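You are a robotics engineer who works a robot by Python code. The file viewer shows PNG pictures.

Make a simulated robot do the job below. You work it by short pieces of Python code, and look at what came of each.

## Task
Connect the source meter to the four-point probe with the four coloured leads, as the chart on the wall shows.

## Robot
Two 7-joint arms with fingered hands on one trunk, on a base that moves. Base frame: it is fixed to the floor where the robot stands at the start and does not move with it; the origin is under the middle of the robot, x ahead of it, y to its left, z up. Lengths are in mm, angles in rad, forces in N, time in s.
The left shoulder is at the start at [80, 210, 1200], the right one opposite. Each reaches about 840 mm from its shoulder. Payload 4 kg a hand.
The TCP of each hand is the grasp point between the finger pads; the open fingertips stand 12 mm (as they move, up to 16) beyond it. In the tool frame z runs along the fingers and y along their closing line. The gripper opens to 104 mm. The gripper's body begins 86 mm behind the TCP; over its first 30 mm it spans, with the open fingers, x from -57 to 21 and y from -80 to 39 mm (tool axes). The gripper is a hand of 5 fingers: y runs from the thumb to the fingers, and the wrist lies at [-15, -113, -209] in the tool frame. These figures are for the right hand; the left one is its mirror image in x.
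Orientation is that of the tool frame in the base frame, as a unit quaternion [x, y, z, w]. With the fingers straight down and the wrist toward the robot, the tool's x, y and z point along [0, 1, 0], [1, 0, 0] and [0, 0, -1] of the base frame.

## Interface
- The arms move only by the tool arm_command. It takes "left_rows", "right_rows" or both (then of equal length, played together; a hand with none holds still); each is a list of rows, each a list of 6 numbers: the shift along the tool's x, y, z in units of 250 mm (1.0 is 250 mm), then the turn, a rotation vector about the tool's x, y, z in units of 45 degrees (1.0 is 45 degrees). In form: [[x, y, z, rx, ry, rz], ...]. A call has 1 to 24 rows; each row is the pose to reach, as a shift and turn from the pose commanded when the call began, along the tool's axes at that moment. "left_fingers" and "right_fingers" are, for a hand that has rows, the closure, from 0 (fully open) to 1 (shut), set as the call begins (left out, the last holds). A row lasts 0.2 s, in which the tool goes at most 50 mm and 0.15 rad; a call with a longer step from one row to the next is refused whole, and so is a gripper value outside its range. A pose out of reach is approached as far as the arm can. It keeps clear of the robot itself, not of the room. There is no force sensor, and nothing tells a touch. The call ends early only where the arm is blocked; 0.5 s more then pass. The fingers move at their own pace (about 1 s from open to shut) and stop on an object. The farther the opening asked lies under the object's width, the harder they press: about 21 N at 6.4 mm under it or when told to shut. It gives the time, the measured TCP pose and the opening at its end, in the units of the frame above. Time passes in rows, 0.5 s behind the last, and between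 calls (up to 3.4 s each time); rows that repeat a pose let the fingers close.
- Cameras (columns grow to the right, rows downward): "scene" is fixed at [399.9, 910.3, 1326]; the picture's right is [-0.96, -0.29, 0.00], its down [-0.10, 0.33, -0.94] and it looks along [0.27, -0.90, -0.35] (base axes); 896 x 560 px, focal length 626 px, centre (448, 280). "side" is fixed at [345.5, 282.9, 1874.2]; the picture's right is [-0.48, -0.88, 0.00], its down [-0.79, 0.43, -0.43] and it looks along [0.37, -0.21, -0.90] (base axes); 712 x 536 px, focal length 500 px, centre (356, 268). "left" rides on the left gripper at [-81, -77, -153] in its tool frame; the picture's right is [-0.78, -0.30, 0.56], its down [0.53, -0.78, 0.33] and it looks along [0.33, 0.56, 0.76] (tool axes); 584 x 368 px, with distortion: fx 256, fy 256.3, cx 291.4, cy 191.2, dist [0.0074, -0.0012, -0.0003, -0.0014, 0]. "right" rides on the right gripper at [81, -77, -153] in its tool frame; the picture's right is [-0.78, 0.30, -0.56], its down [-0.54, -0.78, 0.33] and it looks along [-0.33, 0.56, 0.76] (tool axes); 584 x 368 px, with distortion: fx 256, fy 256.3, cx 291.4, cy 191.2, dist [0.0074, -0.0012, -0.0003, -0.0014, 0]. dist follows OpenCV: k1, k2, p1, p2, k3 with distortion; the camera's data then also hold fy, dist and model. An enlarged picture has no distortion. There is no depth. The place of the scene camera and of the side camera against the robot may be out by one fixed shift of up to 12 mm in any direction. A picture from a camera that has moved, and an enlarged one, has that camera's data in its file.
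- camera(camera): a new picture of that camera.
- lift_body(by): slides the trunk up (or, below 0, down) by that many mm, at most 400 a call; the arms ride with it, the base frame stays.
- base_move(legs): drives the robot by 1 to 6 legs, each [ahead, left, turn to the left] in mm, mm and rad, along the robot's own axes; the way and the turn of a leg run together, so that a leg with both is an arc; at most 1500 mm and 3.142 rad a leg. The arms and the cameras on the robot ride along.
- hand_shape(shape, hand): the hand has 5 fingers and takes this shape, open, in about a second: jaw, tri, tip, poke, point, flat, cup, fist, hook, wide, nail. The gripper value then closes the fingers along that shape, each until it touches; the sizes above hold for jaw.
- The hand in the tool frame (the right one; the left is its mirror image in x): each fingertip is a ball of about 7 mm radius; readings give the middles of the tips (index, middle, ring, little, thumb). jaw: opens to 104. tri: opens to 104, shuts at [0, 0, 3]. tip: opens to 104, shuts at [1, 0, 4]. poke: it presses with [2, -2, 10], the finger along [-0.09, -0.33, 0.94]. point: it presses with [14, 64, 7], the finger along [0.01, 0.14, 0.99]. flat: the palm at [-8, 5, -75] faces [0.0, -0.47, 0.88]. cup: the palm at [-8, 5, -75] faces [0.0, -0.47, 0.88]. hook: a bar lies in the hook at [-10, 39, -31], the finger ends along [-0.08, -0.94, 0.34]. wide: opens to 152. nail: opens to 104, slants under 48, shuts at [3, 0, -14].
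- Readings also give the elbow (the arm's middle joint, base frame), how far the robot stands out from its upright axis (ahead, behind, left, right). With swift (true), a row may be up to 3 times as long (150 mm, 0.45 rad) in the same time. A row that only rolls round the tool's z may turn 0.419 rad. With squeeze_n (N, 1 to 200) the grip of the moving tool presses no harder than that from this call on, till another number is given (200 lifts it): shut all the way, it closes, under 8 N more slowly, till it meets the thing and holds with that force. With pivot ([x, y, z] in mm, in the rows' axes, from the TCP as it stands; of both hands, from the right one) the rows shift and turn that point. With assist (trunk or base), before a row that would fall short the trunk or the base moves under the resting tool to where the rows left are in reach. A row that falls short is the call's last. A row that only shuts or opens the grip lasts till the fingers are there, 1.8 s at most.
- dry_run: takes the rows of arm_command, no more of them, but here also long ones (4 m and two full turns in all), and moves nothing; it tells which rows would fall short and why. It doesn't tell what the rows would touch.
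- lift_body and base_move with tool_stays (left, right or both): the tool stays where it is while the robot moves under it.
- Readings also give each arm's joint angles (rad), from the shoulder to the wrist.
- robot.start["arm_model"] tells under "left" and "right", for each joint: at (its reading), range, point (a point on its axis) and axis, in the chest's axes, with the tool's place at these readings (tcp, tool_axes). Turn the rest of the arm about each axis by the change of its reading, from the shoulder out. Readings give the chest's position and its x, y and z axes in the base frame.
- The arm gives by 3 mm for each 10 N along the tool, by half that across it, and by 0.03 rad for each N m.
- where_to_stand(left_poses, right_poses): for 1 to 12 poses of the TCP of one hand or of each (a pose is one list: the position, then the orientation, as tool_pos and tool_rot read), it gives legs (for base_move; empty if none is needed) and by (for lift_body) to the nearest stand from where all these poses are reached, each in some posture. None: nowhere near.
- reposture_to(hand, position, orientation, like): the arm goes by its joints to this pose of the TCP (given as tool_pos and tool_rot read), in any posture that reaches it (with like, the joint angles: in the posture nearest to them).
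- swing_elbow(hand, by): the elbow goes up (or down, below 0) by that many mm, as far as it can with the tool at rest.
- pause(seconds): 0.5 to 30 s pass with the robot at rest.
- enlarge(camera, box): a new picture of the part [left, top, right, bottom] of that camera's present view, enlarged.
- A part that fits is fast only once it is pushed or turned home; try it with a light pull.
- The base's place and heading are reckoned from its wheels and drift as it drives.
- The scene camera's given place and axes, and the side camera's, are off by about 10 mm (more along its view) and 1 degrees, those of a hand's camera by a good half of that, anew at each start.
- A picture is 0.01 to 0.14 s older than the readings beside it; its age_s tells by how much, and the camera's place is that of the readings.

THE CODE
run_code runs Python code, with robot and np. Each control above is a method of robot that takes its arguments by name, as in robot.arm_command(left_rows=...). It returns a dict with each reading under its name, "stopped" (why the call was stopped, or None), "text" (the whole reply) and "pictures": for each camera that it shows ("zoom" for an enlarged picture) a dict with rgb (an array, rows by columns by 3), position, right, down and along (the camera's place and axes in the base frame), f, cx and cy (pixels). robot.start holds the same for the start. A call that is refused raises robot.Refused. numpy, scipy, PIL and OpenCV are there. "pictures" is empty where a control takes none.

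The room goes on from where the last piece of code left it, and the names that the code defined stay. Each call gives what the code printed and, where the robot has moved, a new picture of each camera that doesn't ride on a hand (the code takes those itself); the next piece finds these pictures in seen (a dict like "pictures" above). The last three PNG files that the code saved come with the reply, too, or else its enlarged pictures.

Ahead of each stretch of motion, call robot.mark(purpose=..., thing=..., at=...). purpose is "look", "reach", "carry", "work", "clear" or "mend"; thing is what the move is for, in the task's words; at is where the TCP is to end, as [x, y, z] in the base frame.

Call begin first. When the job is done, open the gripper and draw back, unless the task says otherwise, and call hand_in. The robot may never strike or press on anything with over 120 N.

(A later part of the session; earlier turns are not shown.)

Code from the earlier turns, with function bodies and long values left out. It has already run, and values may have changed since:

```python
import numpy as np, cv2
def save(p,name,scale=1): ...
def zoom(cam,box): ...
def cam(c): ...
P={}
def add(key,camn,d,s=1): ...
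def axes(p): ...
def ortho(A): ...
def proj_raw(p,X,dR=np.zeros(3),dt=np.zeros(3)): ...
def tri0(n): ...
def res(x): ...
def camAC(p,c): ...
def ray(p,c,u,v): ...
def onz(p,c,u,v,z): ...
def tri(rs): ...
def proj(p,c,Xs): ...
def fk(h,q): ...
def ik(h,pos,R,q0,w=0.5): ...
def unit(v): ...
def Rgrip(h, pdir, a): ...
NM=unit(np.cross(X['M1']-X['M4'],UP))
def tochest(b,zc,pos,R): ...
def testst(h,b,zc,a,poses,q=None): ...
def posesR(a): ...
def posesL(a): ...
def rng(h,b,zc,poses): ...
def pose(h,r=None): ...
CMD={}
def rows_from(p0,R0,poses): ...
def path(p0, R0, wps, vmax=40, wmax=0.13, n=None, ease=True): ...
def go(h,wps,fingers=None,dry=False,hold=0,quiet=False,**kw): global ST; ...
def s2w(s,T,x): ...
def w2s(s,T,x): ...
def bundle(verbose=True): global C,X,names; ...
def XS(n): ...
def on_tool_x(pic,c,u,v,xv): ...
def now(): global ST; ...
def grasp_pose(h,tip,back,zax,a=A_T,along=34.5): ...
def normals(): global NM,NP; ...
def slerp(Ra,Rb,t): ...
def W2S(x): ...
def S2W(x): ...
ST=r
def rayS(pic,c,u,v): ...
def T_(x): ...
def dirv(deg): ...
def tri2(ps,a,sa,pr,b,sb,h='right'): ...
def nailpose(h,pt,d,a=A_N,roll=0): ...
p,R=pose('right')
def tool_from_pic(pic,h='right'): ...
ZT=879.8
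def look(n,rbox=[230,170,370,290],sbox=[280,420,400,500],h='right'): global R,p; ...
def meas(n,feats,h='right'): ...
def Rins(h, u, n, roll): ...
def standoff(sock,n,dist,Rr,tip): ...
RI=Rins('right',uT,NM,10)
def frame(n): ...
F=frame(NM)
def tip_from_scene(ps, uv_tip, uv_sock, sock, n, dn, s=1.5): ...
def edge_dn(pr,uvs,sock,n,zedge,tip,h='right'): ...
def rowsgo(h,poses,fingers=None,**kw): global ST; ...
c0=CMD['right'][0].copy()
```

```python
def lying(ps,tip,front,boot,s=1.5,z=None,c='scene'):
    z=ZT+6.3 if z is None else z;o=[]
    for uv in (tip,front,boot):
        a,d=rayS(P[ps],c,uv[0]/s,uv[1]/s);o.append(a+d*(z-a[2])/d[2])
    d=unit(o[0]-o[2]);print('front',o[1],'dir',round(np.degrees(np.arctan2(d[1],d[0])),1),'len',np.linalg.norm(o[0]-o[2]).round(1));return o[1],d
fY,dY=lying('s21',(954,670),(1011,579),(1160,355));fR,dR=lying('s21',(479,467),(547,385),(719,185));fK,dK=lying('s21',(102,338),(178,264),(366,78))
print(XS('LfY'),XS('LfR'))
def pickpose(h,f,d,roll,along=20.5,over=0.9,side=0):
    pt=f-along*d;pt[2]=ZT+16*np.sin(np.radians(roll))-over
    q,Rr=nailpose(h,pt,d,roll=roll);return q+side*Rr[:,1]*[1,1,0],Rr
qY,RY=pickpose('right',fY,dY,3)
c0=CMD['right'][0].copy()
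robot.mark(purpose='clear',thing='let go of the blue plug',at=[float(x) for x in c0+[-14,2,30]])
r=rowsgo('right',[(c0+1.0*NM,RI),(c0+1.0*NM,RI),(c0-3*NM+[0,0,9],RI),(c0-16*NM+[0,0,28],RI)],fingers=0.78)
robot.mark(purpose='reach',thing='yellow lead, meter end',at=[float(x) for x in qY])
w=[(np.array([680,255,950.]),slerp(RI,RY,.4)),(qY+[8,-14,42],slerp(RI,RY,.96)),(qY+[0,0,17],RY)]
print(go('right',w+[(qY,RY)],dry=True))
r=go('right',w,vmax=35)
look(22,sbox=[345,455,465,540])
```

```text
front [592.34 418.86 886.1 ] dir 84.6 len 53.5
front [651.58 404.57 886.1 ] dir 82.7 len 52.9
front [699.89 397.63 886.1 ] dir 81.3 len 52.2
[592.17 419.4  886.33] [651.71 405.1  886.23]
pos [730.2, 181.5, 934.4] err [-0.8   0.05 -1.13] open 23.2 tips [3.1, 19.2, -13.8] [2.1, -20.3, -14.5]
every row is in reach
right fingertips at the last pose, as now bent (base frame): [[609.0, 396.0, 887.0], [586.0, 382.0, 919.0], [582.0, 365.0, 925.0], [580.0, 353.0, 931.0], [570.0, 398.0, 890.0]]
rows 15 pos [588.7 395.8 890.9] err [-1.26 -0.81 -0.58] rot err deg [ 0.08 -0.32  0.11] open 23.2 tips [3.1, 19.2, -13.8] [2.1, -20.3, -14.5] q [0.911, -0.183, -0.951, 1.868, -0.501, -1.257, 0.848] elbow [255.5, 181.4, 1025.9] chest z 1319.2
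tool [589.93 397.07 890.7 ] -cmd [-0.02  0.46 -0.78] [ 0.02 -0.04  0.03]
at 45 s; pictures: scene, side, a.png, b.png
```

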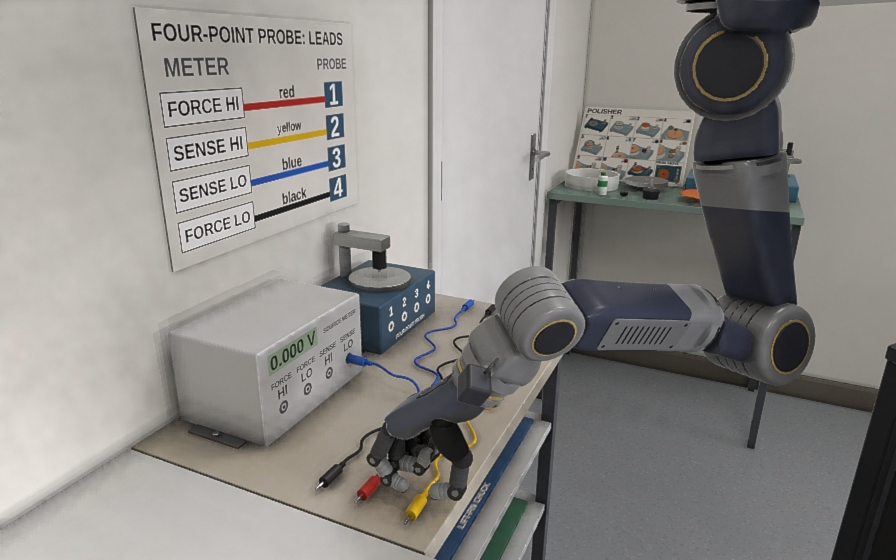

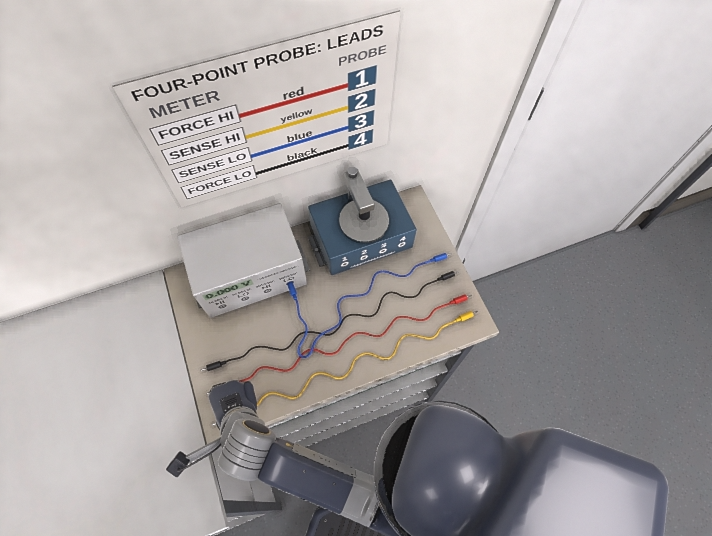

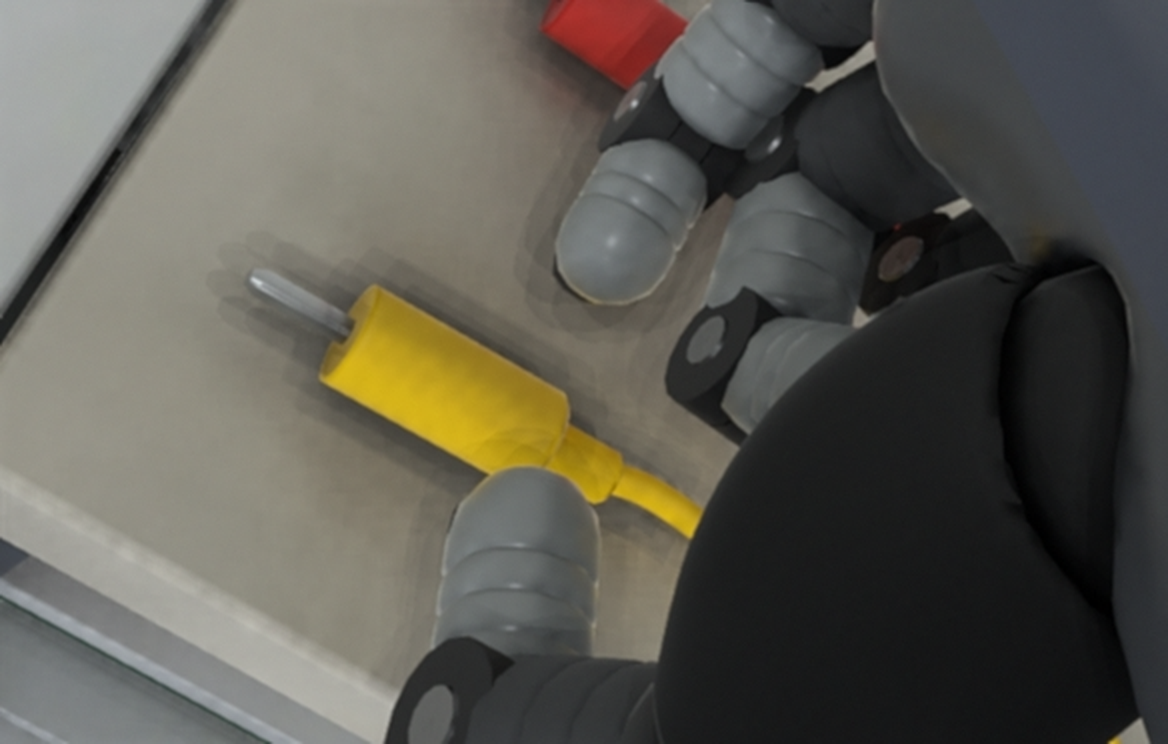

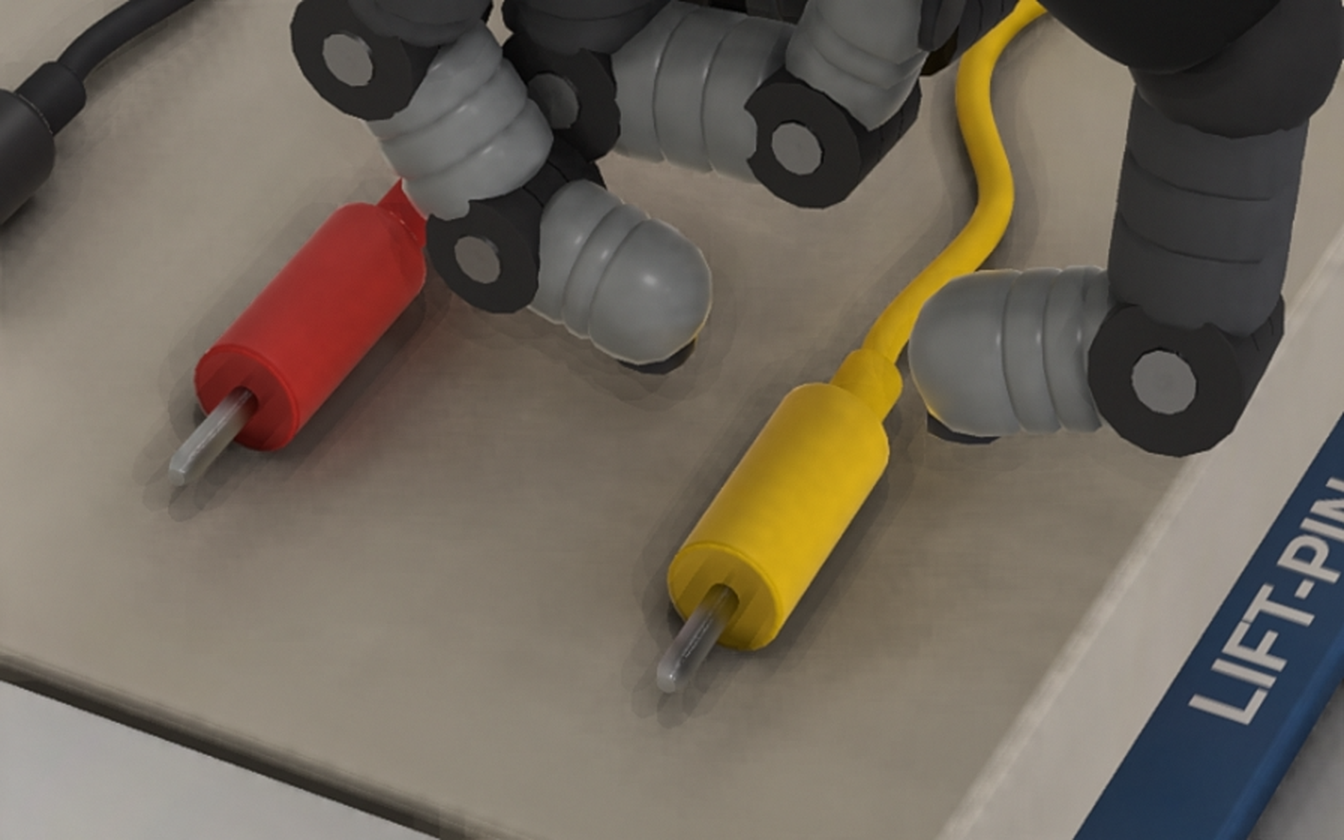

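```python
Q=meas(22,[('tip',(665,689),(250,276)),('front',(723,596),(346,331)),('DIP',(477,259),(631,102)),('IP',(1164,381),(431,724))])
print('front in final tool frame',RY.T@(Q['front']-(p-[0,0,17])))
P['d22']=zoom('side',[255,262,345,330]);P['s22b']=zoom('scene',[310,325,410,387.5]);save(P['d22'],'a.png',1.5);save(P['s22b'],'b.png',1.5)
```

```text
tip [594.87 431.66 884.83] [0.71, 0.71] tool [33.92  2.18  9.99]
front [593.01 418.82 886.23] [0.53, 0.53] tool [21.23  1.38  7.06]
DIP [627.16 399.41 906.1 ] [0.64, 0.64] tool [  7.68  36.04 -16.46]
IP [550.08 405.38 912.51] [0.45, 0.45] tool [  7.16 -41.5  -18.98]
front in final tool frame [23.31  0.49 -9.8 ]
at 45 s; pictures: a.png, b.png
```

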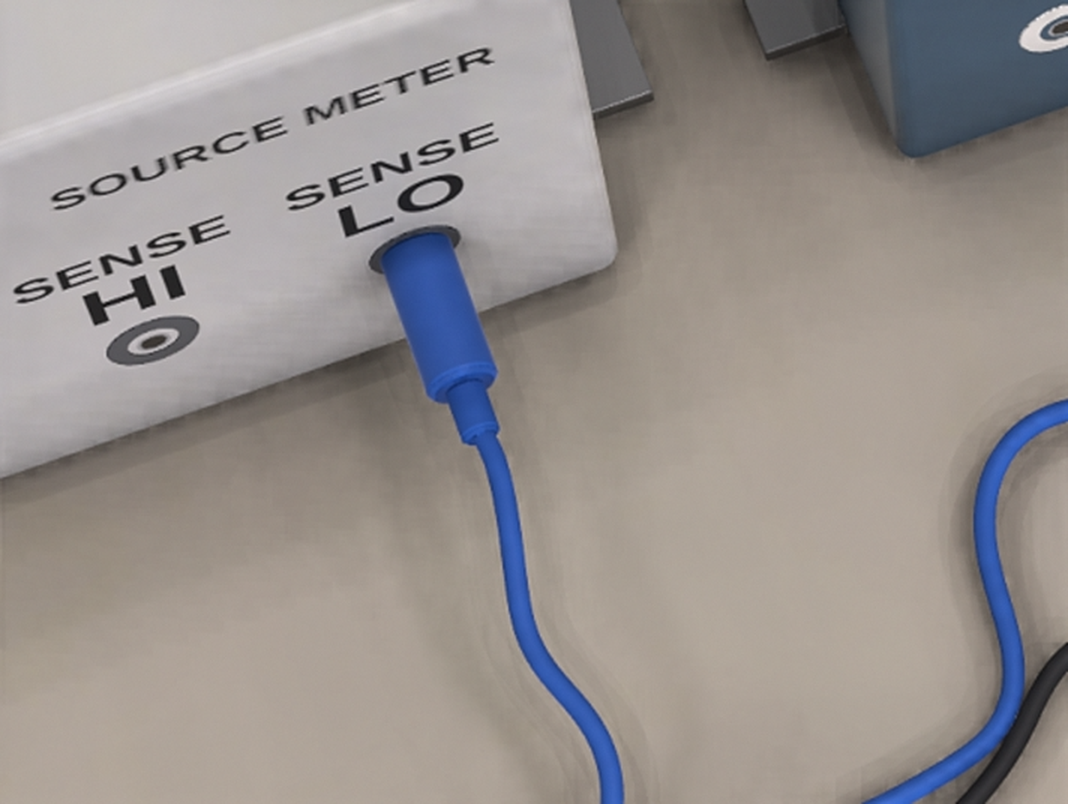

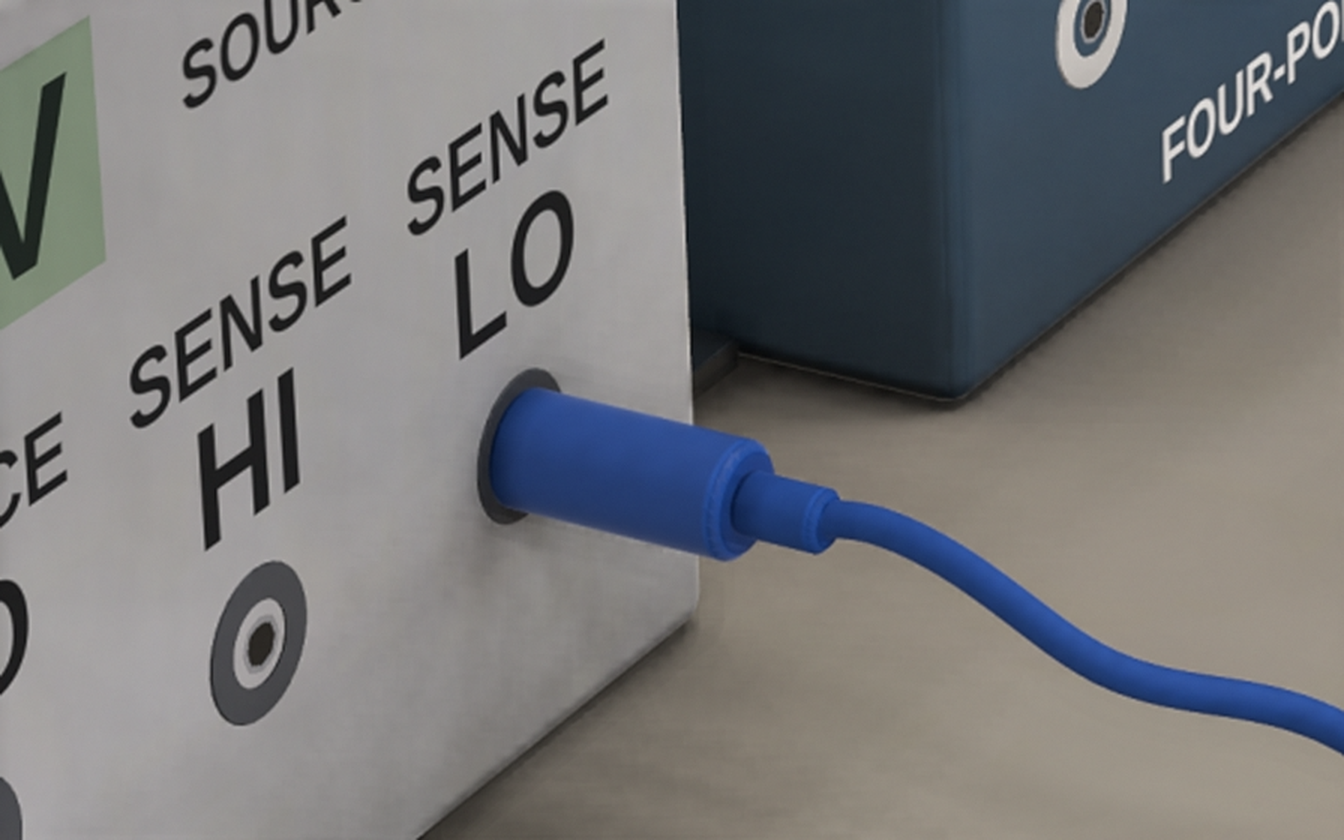

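```python
r=go('right',[(qY,RY)],vmax=7,quiet=True)
r=rowsgo('right',[(qY,RY)]*3,fingers=1.0,squeeze_n=5)
robot.mark(purpose='carry',thing='yellow lead, meter end, to SENSE HI',at=[float(x) for x in XS('M3')-20*NM])
r=go('right',[(qY+[0.5,0,9],RY),(qY+[7,-3,26],RY)],vmax=8)
look(23,sbox=[345,445,465,530])
```

```text
pos [589.0, 396.1, 873.1] err [-0.96 -0.51 -1.38] open 7.7 tips [3.2, 9.9, -13.2] [3.2, -12.6, -14.2]
rows 4 pos [596.8 392.4 900.5] err [-0.16 -1.21  0.02] rot err deg [-0.09 -0.31  0.12] open 7.7 tips [4.3, 9.3, -13.1] [3.2, -12.6, -14.2] q [0.909, -0.145, -0.949, 1.883, -0.468, -1.295, 0.838] elbow [267.5, 176.4, 1026.2] chest z 1319.2
tool [596.64 392.7  898.95] -cmd [-0.31 -0.9  -1.53] [-0.14 -0.    0.06]
at 49 s; pictures: scene, side, a.png, b.png
```

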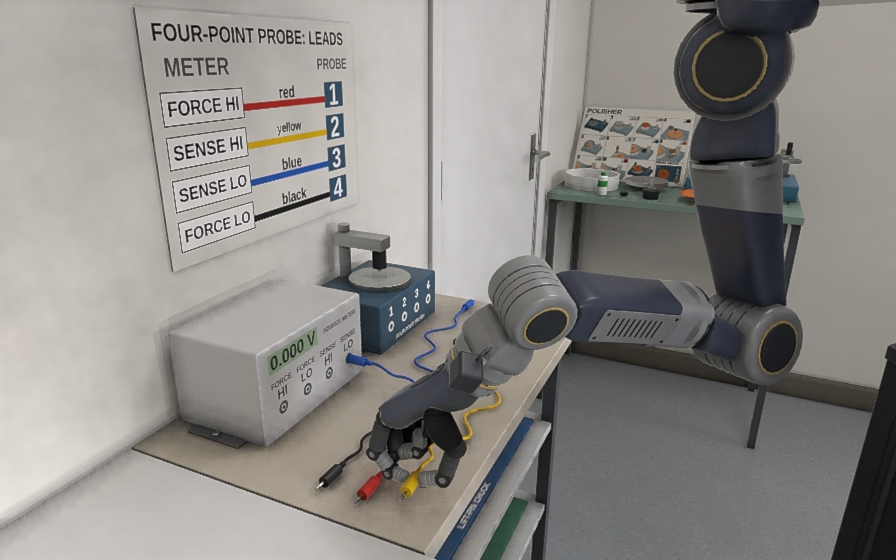

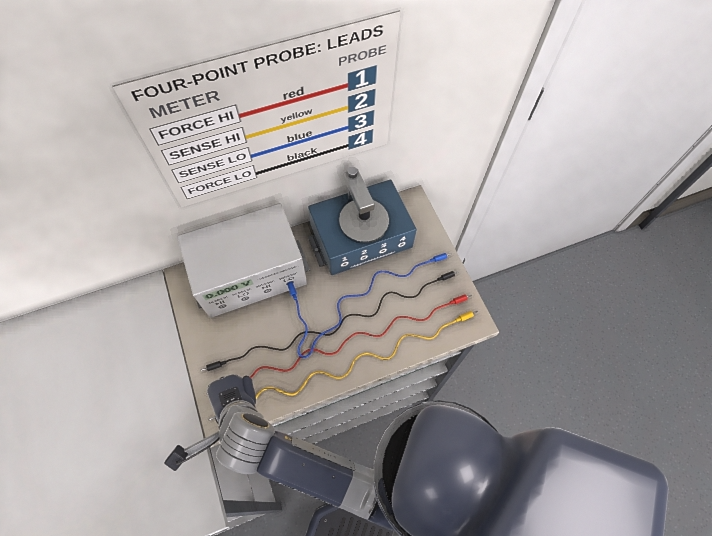

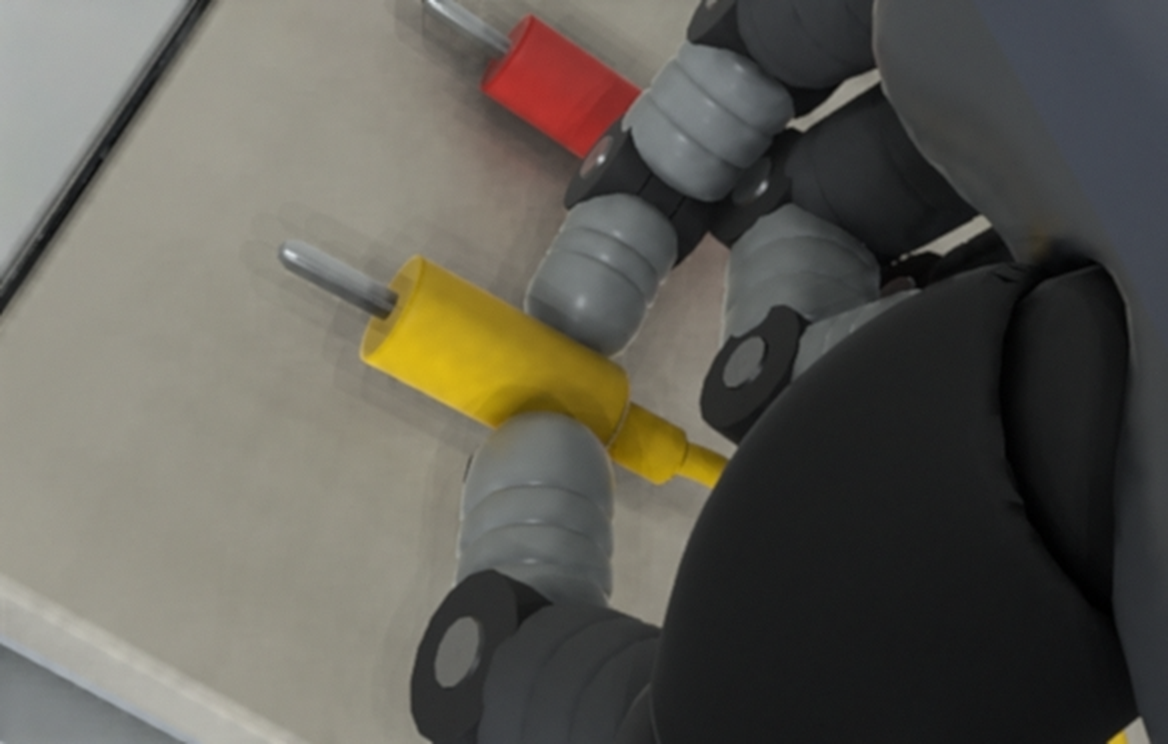

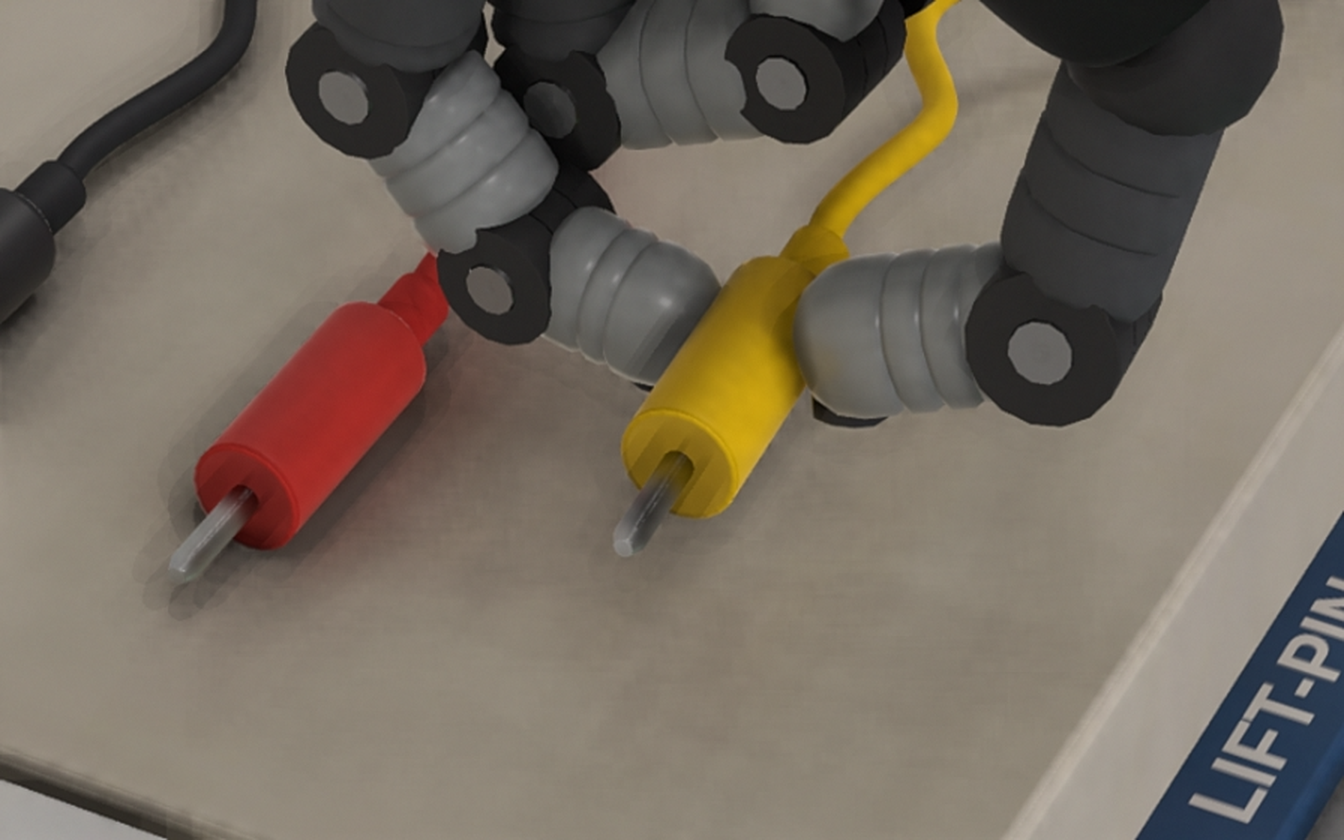

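```python
Q=meas(23,[('tip',(622,549),(279,251)),('front',(679,463),(392,309)),('boot',(818,243),(680,458)),('DIP',(490,291),(600,157))])
tipT=T_(Q['tip']);uT=unit(T_(Q['tip'])-T_(Q['boot']));print(tipT,uT,unit(T_(Q['tip'])-T_(Q['front'])))
RI=Rins('right',uT,NM,5)
qs=standoff(XS('M3'),NM,25,RI,tipT);print(qs)
w=[(np.array([640,350,935.]),slerp(RY,RI,.3)),(np.array([692,270,938.]),slerp(RY,RI,.8)),(qs+[-3,3,8],RI),(qs,RI)]
print(go('right',w+[(qs+42*NM,RI)],dry=True,vmax=40))
```

```text
tip [599.49 428.43 910.12] [0.1, 0.1] tool [36.91 -0.87 -6.77]
front [598.59 414.35 910.07] [0.0, 0.0] tool [22.91 -0.53 -8.43]
boot [596.69 375.17 909.28] [0.1, 0.1] tool [-16.1    1.05 -12.41]
DIP [626.67 396.02 911.91] [0.32, 0.32] tool [  7.62  28.91 -13.65]
[36.91 -0.87 -6.77] [ 0.99 -0.04  0.11] [ 0.99 -0.02  0.12]
[717.68 232.11 906.6 ]
every row is in reach
right fingertips at the last pose, as now bent (base frame): [[759.0, 214.0, 918.0], [743.0, 225.0, 961.0], [728.0, 232.0, 967.0], [715.0, 234.0, 970.0], [762.0, 236.0, 922.0]]
at 49 s; pictures: scene, side
```

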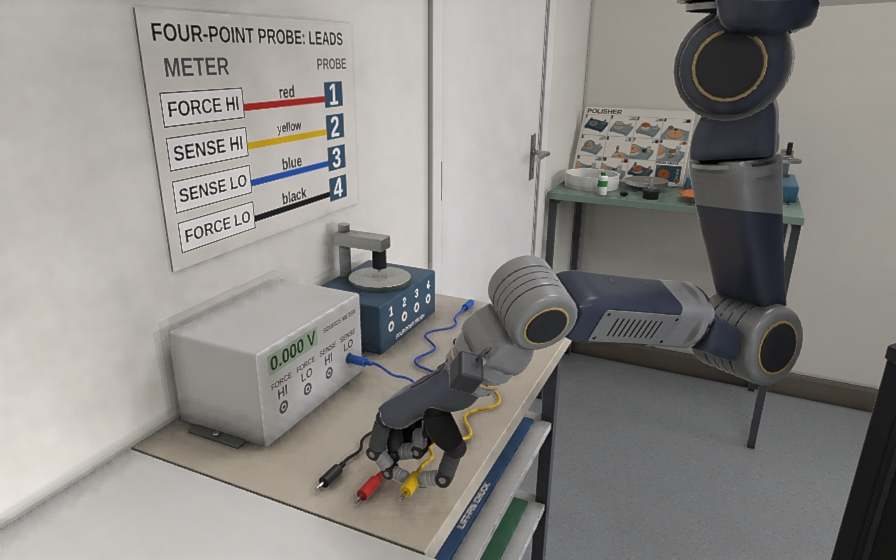

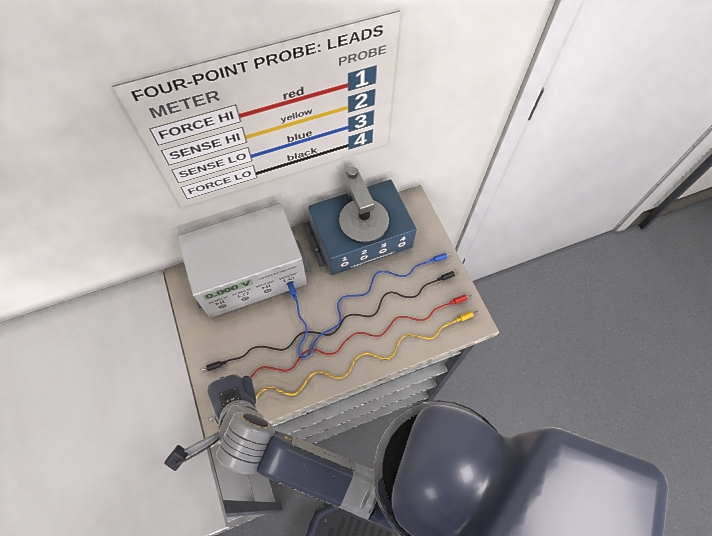

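```python
qs=standoff(XS('M3'),NM,36,RI,tipT)
w=[(np.array([638,350,935.]),slerp(RY,RI,.3)),(np.array([686,272,938.]),slerp(RY,RI,.8)),(qs+[-3,3,9],RI),(qs,RI)]
r=go('right',w,vmax=30)
look(24,rbox=[170,150,340,270],sbox=[305,335,405,410])
```

```text
rows 17 pos [705.7 232.5 905.8] err [-1.1  -1.24 -0.8 ] rot err deg [-0.18  0.03  0.01] open 7.7 tips [4.3, 9.3, -13.1] [3.2, -12.6, -14.2] q [0.178, 0.421, 0.161, 1.372, -0.637, -1.953, 1.97] elbow [413.7, 233.2, 1037.7] chest z 1318.8
tool [705.7  233.82 905.92] -cmd [-1.1   0.08 -0.68] [-0.08 -0.04  0.08]
at 53 s; pictures: scene, side, a.png, b.png
```

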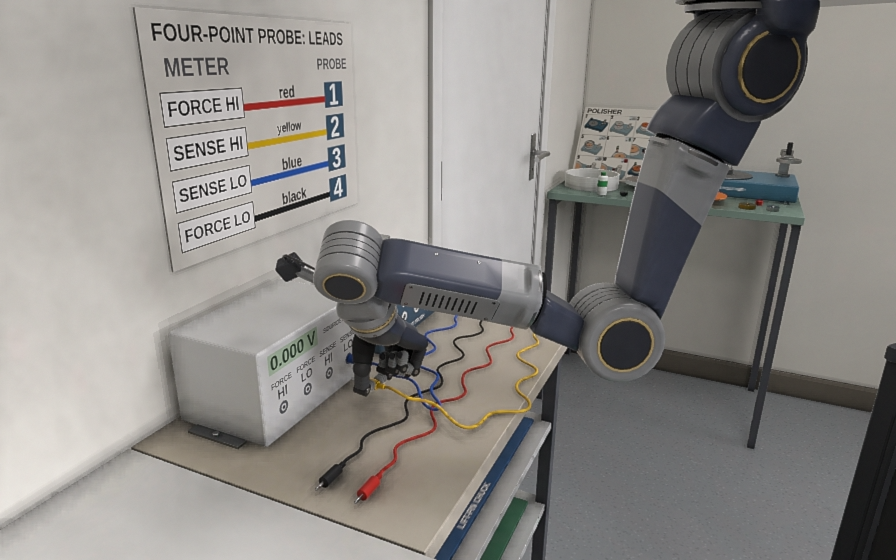

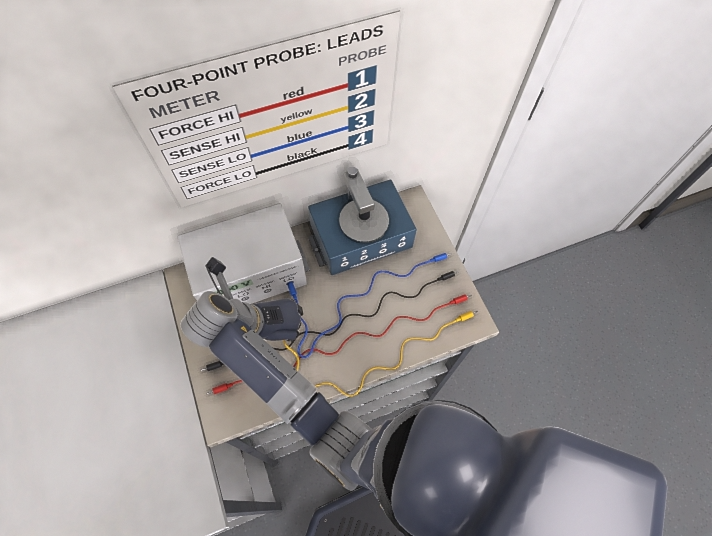

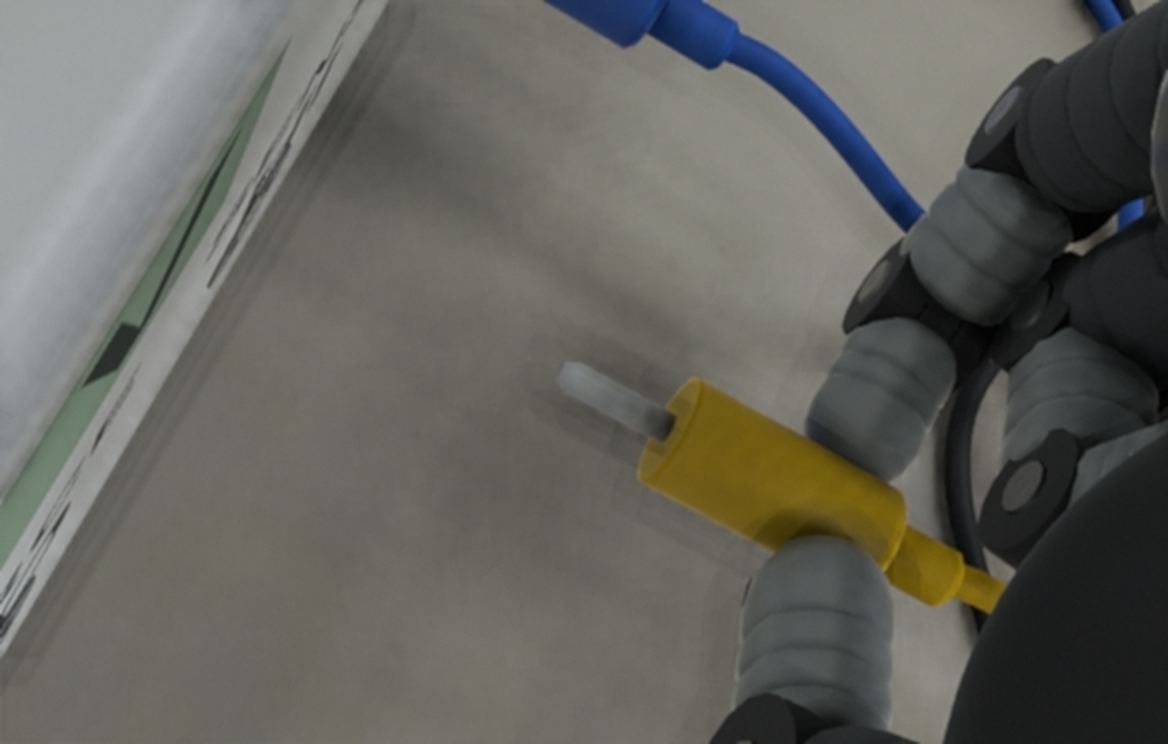

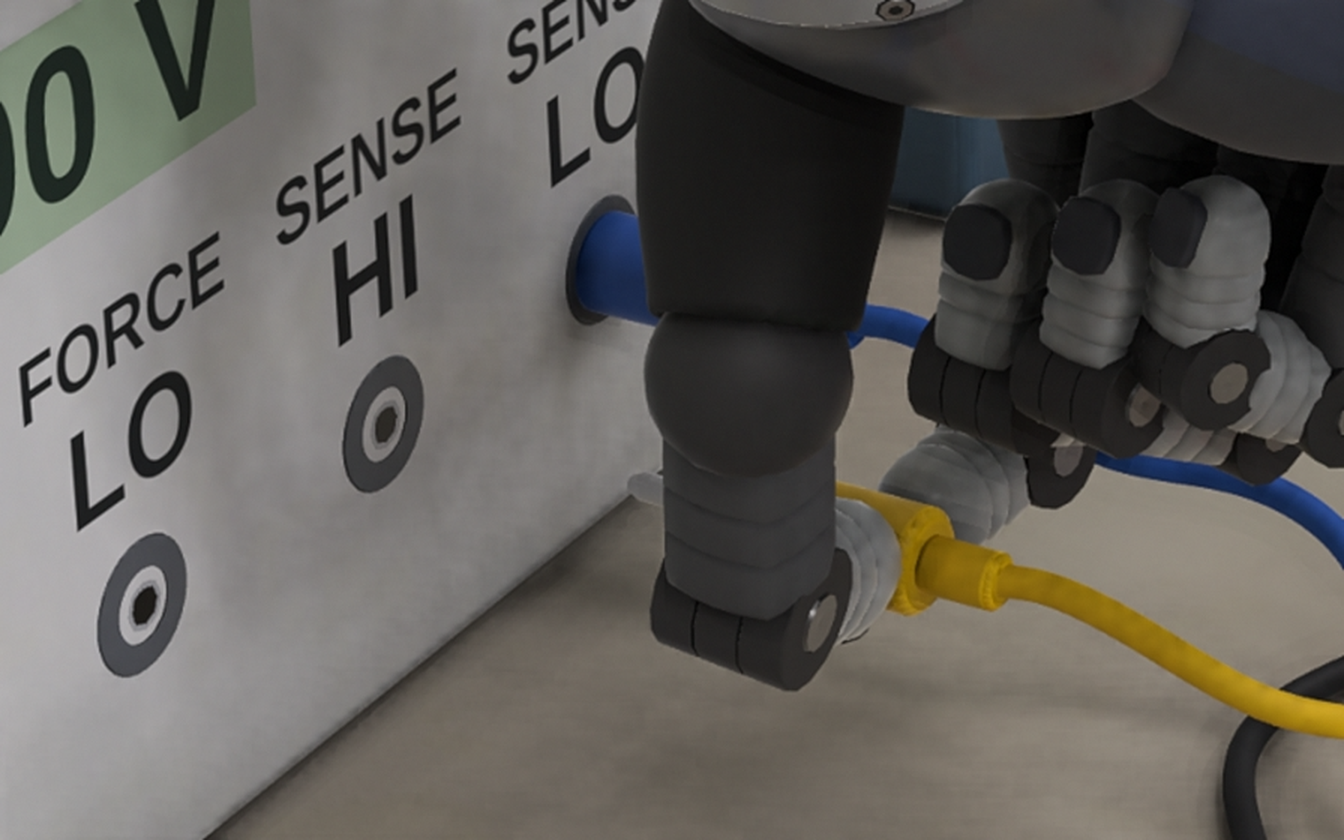

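```python
Q=meas(24,[('tip',(627,484),(558,372)),('sock',(383,424),(250,214)),('boot',(998,581),(954,580))])
rel=F@(Q['tip']-Q['sock']);print('tip-sock (n,t,z)',rel,' tip - model',F@(Q['tip']-XS('M3')),'axis',F@unit(Q['tip']-Q['boot']),np.linalg.norm(Q['tip']-Q['boot']))
print('pred from cmd',F@(CMD['right'][0]+RI@tipT-XS('M3')))
tipT=(tipT+T_(Q['tip']))/2
if np.abs(rel[1:]).max()<3:
    r=go('right',[(CMD['right'][0]+F.T@(np.array([-3,0,0])-rel),RI)],vmax=11)
    look(25,rbox=[190,160,340,270],sbox=[305,335,405,410])
```

```text
tip [742.23 228.24 918.56] [0.68, 0.68] tool [38.03 -2.25 -8.6 ]
sock [776.9  222.86 918.08] [0.53, 0.53] tool [72.86 -3.23 -4.42]
boot [691.36 236.66 918.96] [1.02, 1.02] tool [-13.19  -1.3  -14.42]
tip-sock (n,t,z) [-35.09   0.19   0.47]  tip - model [-36.14   1.15   1.4 ] axis [ 1.   -0.02 -0.01] 51.56334607259128
pred from cmd [-36.  -0.   0.]
rows 3 pos [739.  228.5 903.8] err [ 0.5  -0.3  -2.33] rot err deg [-0.09 -0.21  0.01] open 7.5 tips [3.8, 9.6, -13.9] [3.4, -14.4, -14.4] q [0.223, 0.508, 0.169, 1.248, -0.651, -1.895, 1.951] elbow [437.9, 239.4, 1050.8] chest z 1318.8
tool [737.93 227.53 903.41] -cmd [-0.57 -1.28 -2.72] [-0.08 -0.12  0.06]
at 55 s; pictures: scene, side, a.png, b.png
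```

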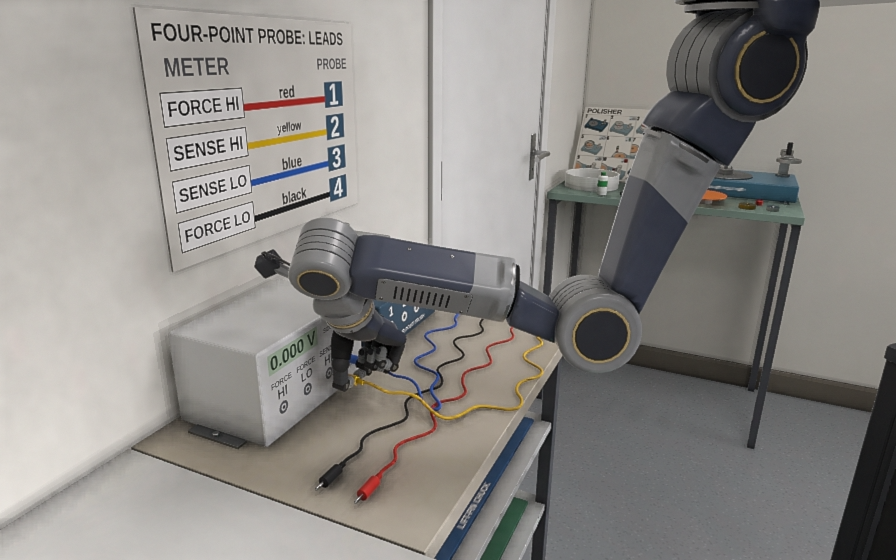

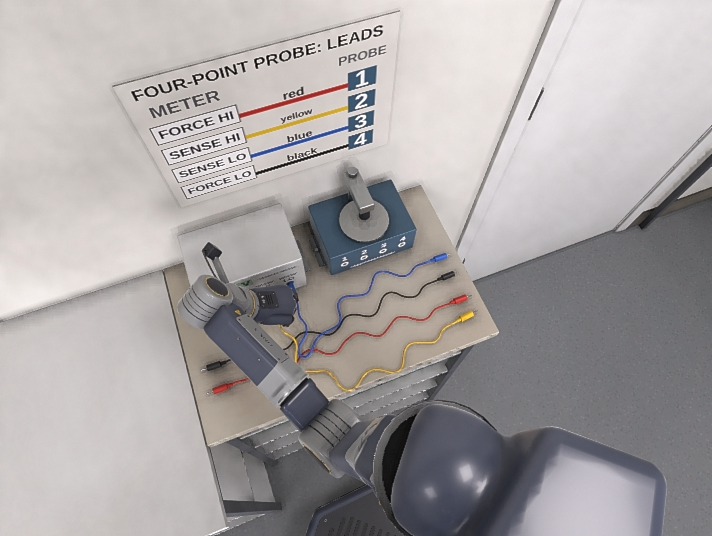

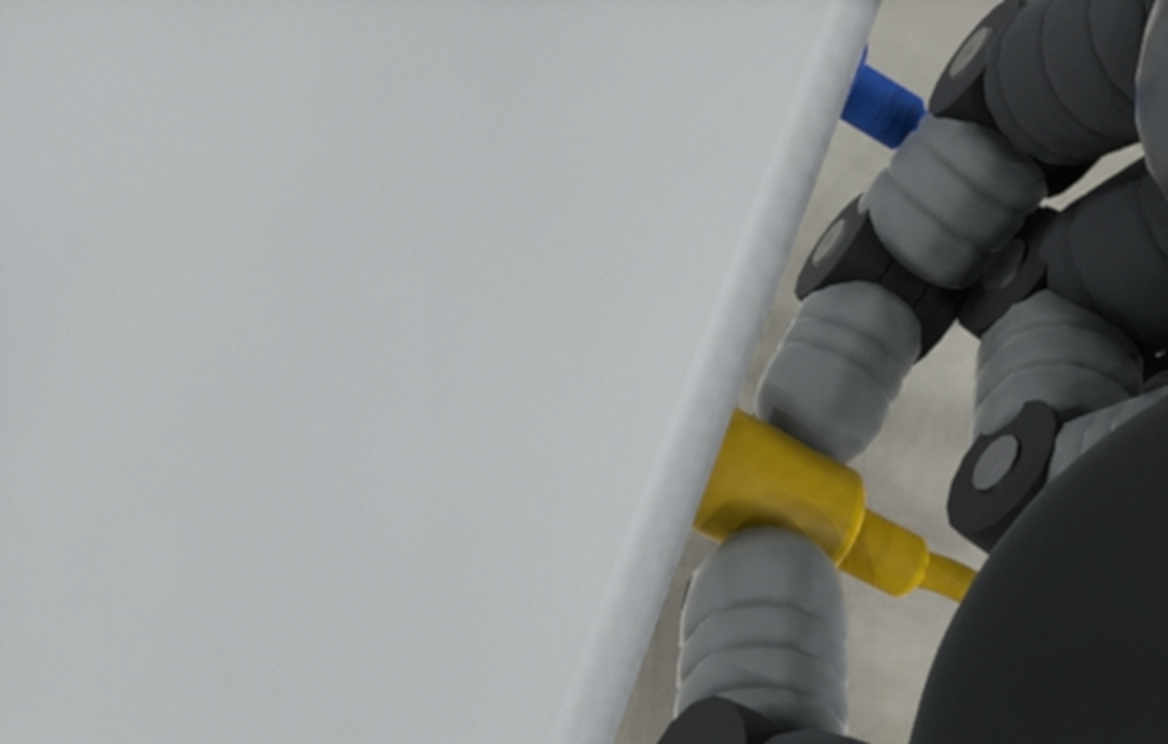

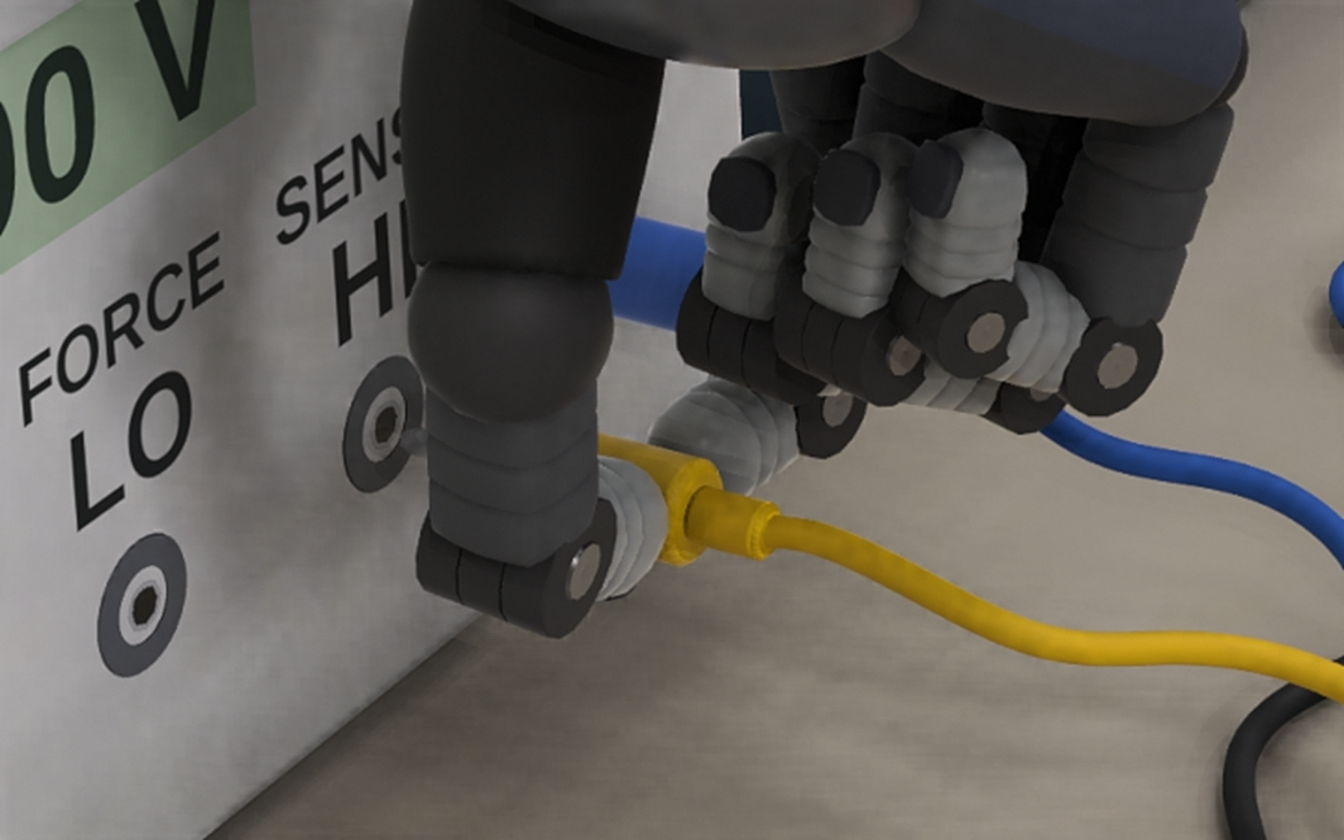

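```python
def norm_uv(k,uv,s=2): pic=P[k];return np.array([(uv[0]/s-pic['cx'])/pic['f'],(uv[1]/s-pic['cy'])/pic['f']])*200
print(norm_uv('r24',(954,580)),norm_uv('r25',(919,571)),norm_uv('r24',(903,500)),norm_uv('r25',(862,484)))
print(edge_dn('r25',[(882,0),(735,408),(616,743)],XS('M3'),NM,1000.5,tipT))
for dn in (-1.5,-2,-2.5,-3,-3.5): print(tip_from_scene('s25',(399,440),(383,424),XS('M3'),NM,dn))
Q2=meas(25,[('boot',(767,530),(919,571))]);print(F@(Q2['boot']-Q['boot']))
im=P['s25']['rgb'][250:340,220:320];save(np.clip((im.astype(float)-40)*2.2,0,255).astype(np.uint8),'a.png',8)
```

```text
[18.29 40.83] [18.12 41.5 ] [11.87 30.76] [11.55 31.47]
[-3.42, -3.36, -3.25]
[-1.5  -0.97 -2.31]
[-2.   -0.29 -1.86]
[-2.5   0.39 -1.4 ]
[-3.    1.07 -0.95]
[-3.5   1.75 -0.5 ]
boot [723.4  230.77 916.83] [0.52, 0.52] tool [-13.4   -1.69 -14.81]
[32.56 -1.08 -2.13]
at 55 s; pictures: a.png
```

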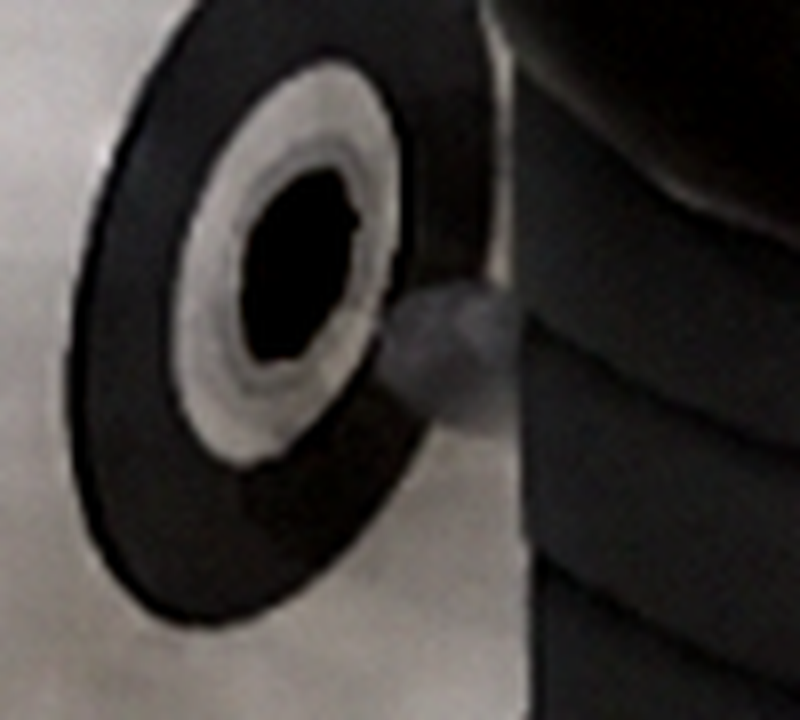

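```python
c0=CMD['right'][0].copy()
robot.mark(purpose='work',thing='press the yellow plug into SENSE HI',at=[float(x) for x in c0+18*NM])
r=rowsgo('right',[(c0+F.T@[d,0,1.2],RI) for d in (1.0,3,6,9)],squeeze_n=8)
look(26,rbox=[190,160,340,270],sbox=[305,335,405,410])
```

```text
pos [745.0, 227.2, 906.7] err [-2.41 -0.27 -0.63] open 6.6 tips [3.8, 9.6, -13.9] [2.4, -14.1, -14.9]
tool [745.31 228.4  904.66] -cmd [-2.1   0.93 -2.67] [0.35 0.12 0.06]
at 56 s; pictures: scene, side, a.png, b.png
```

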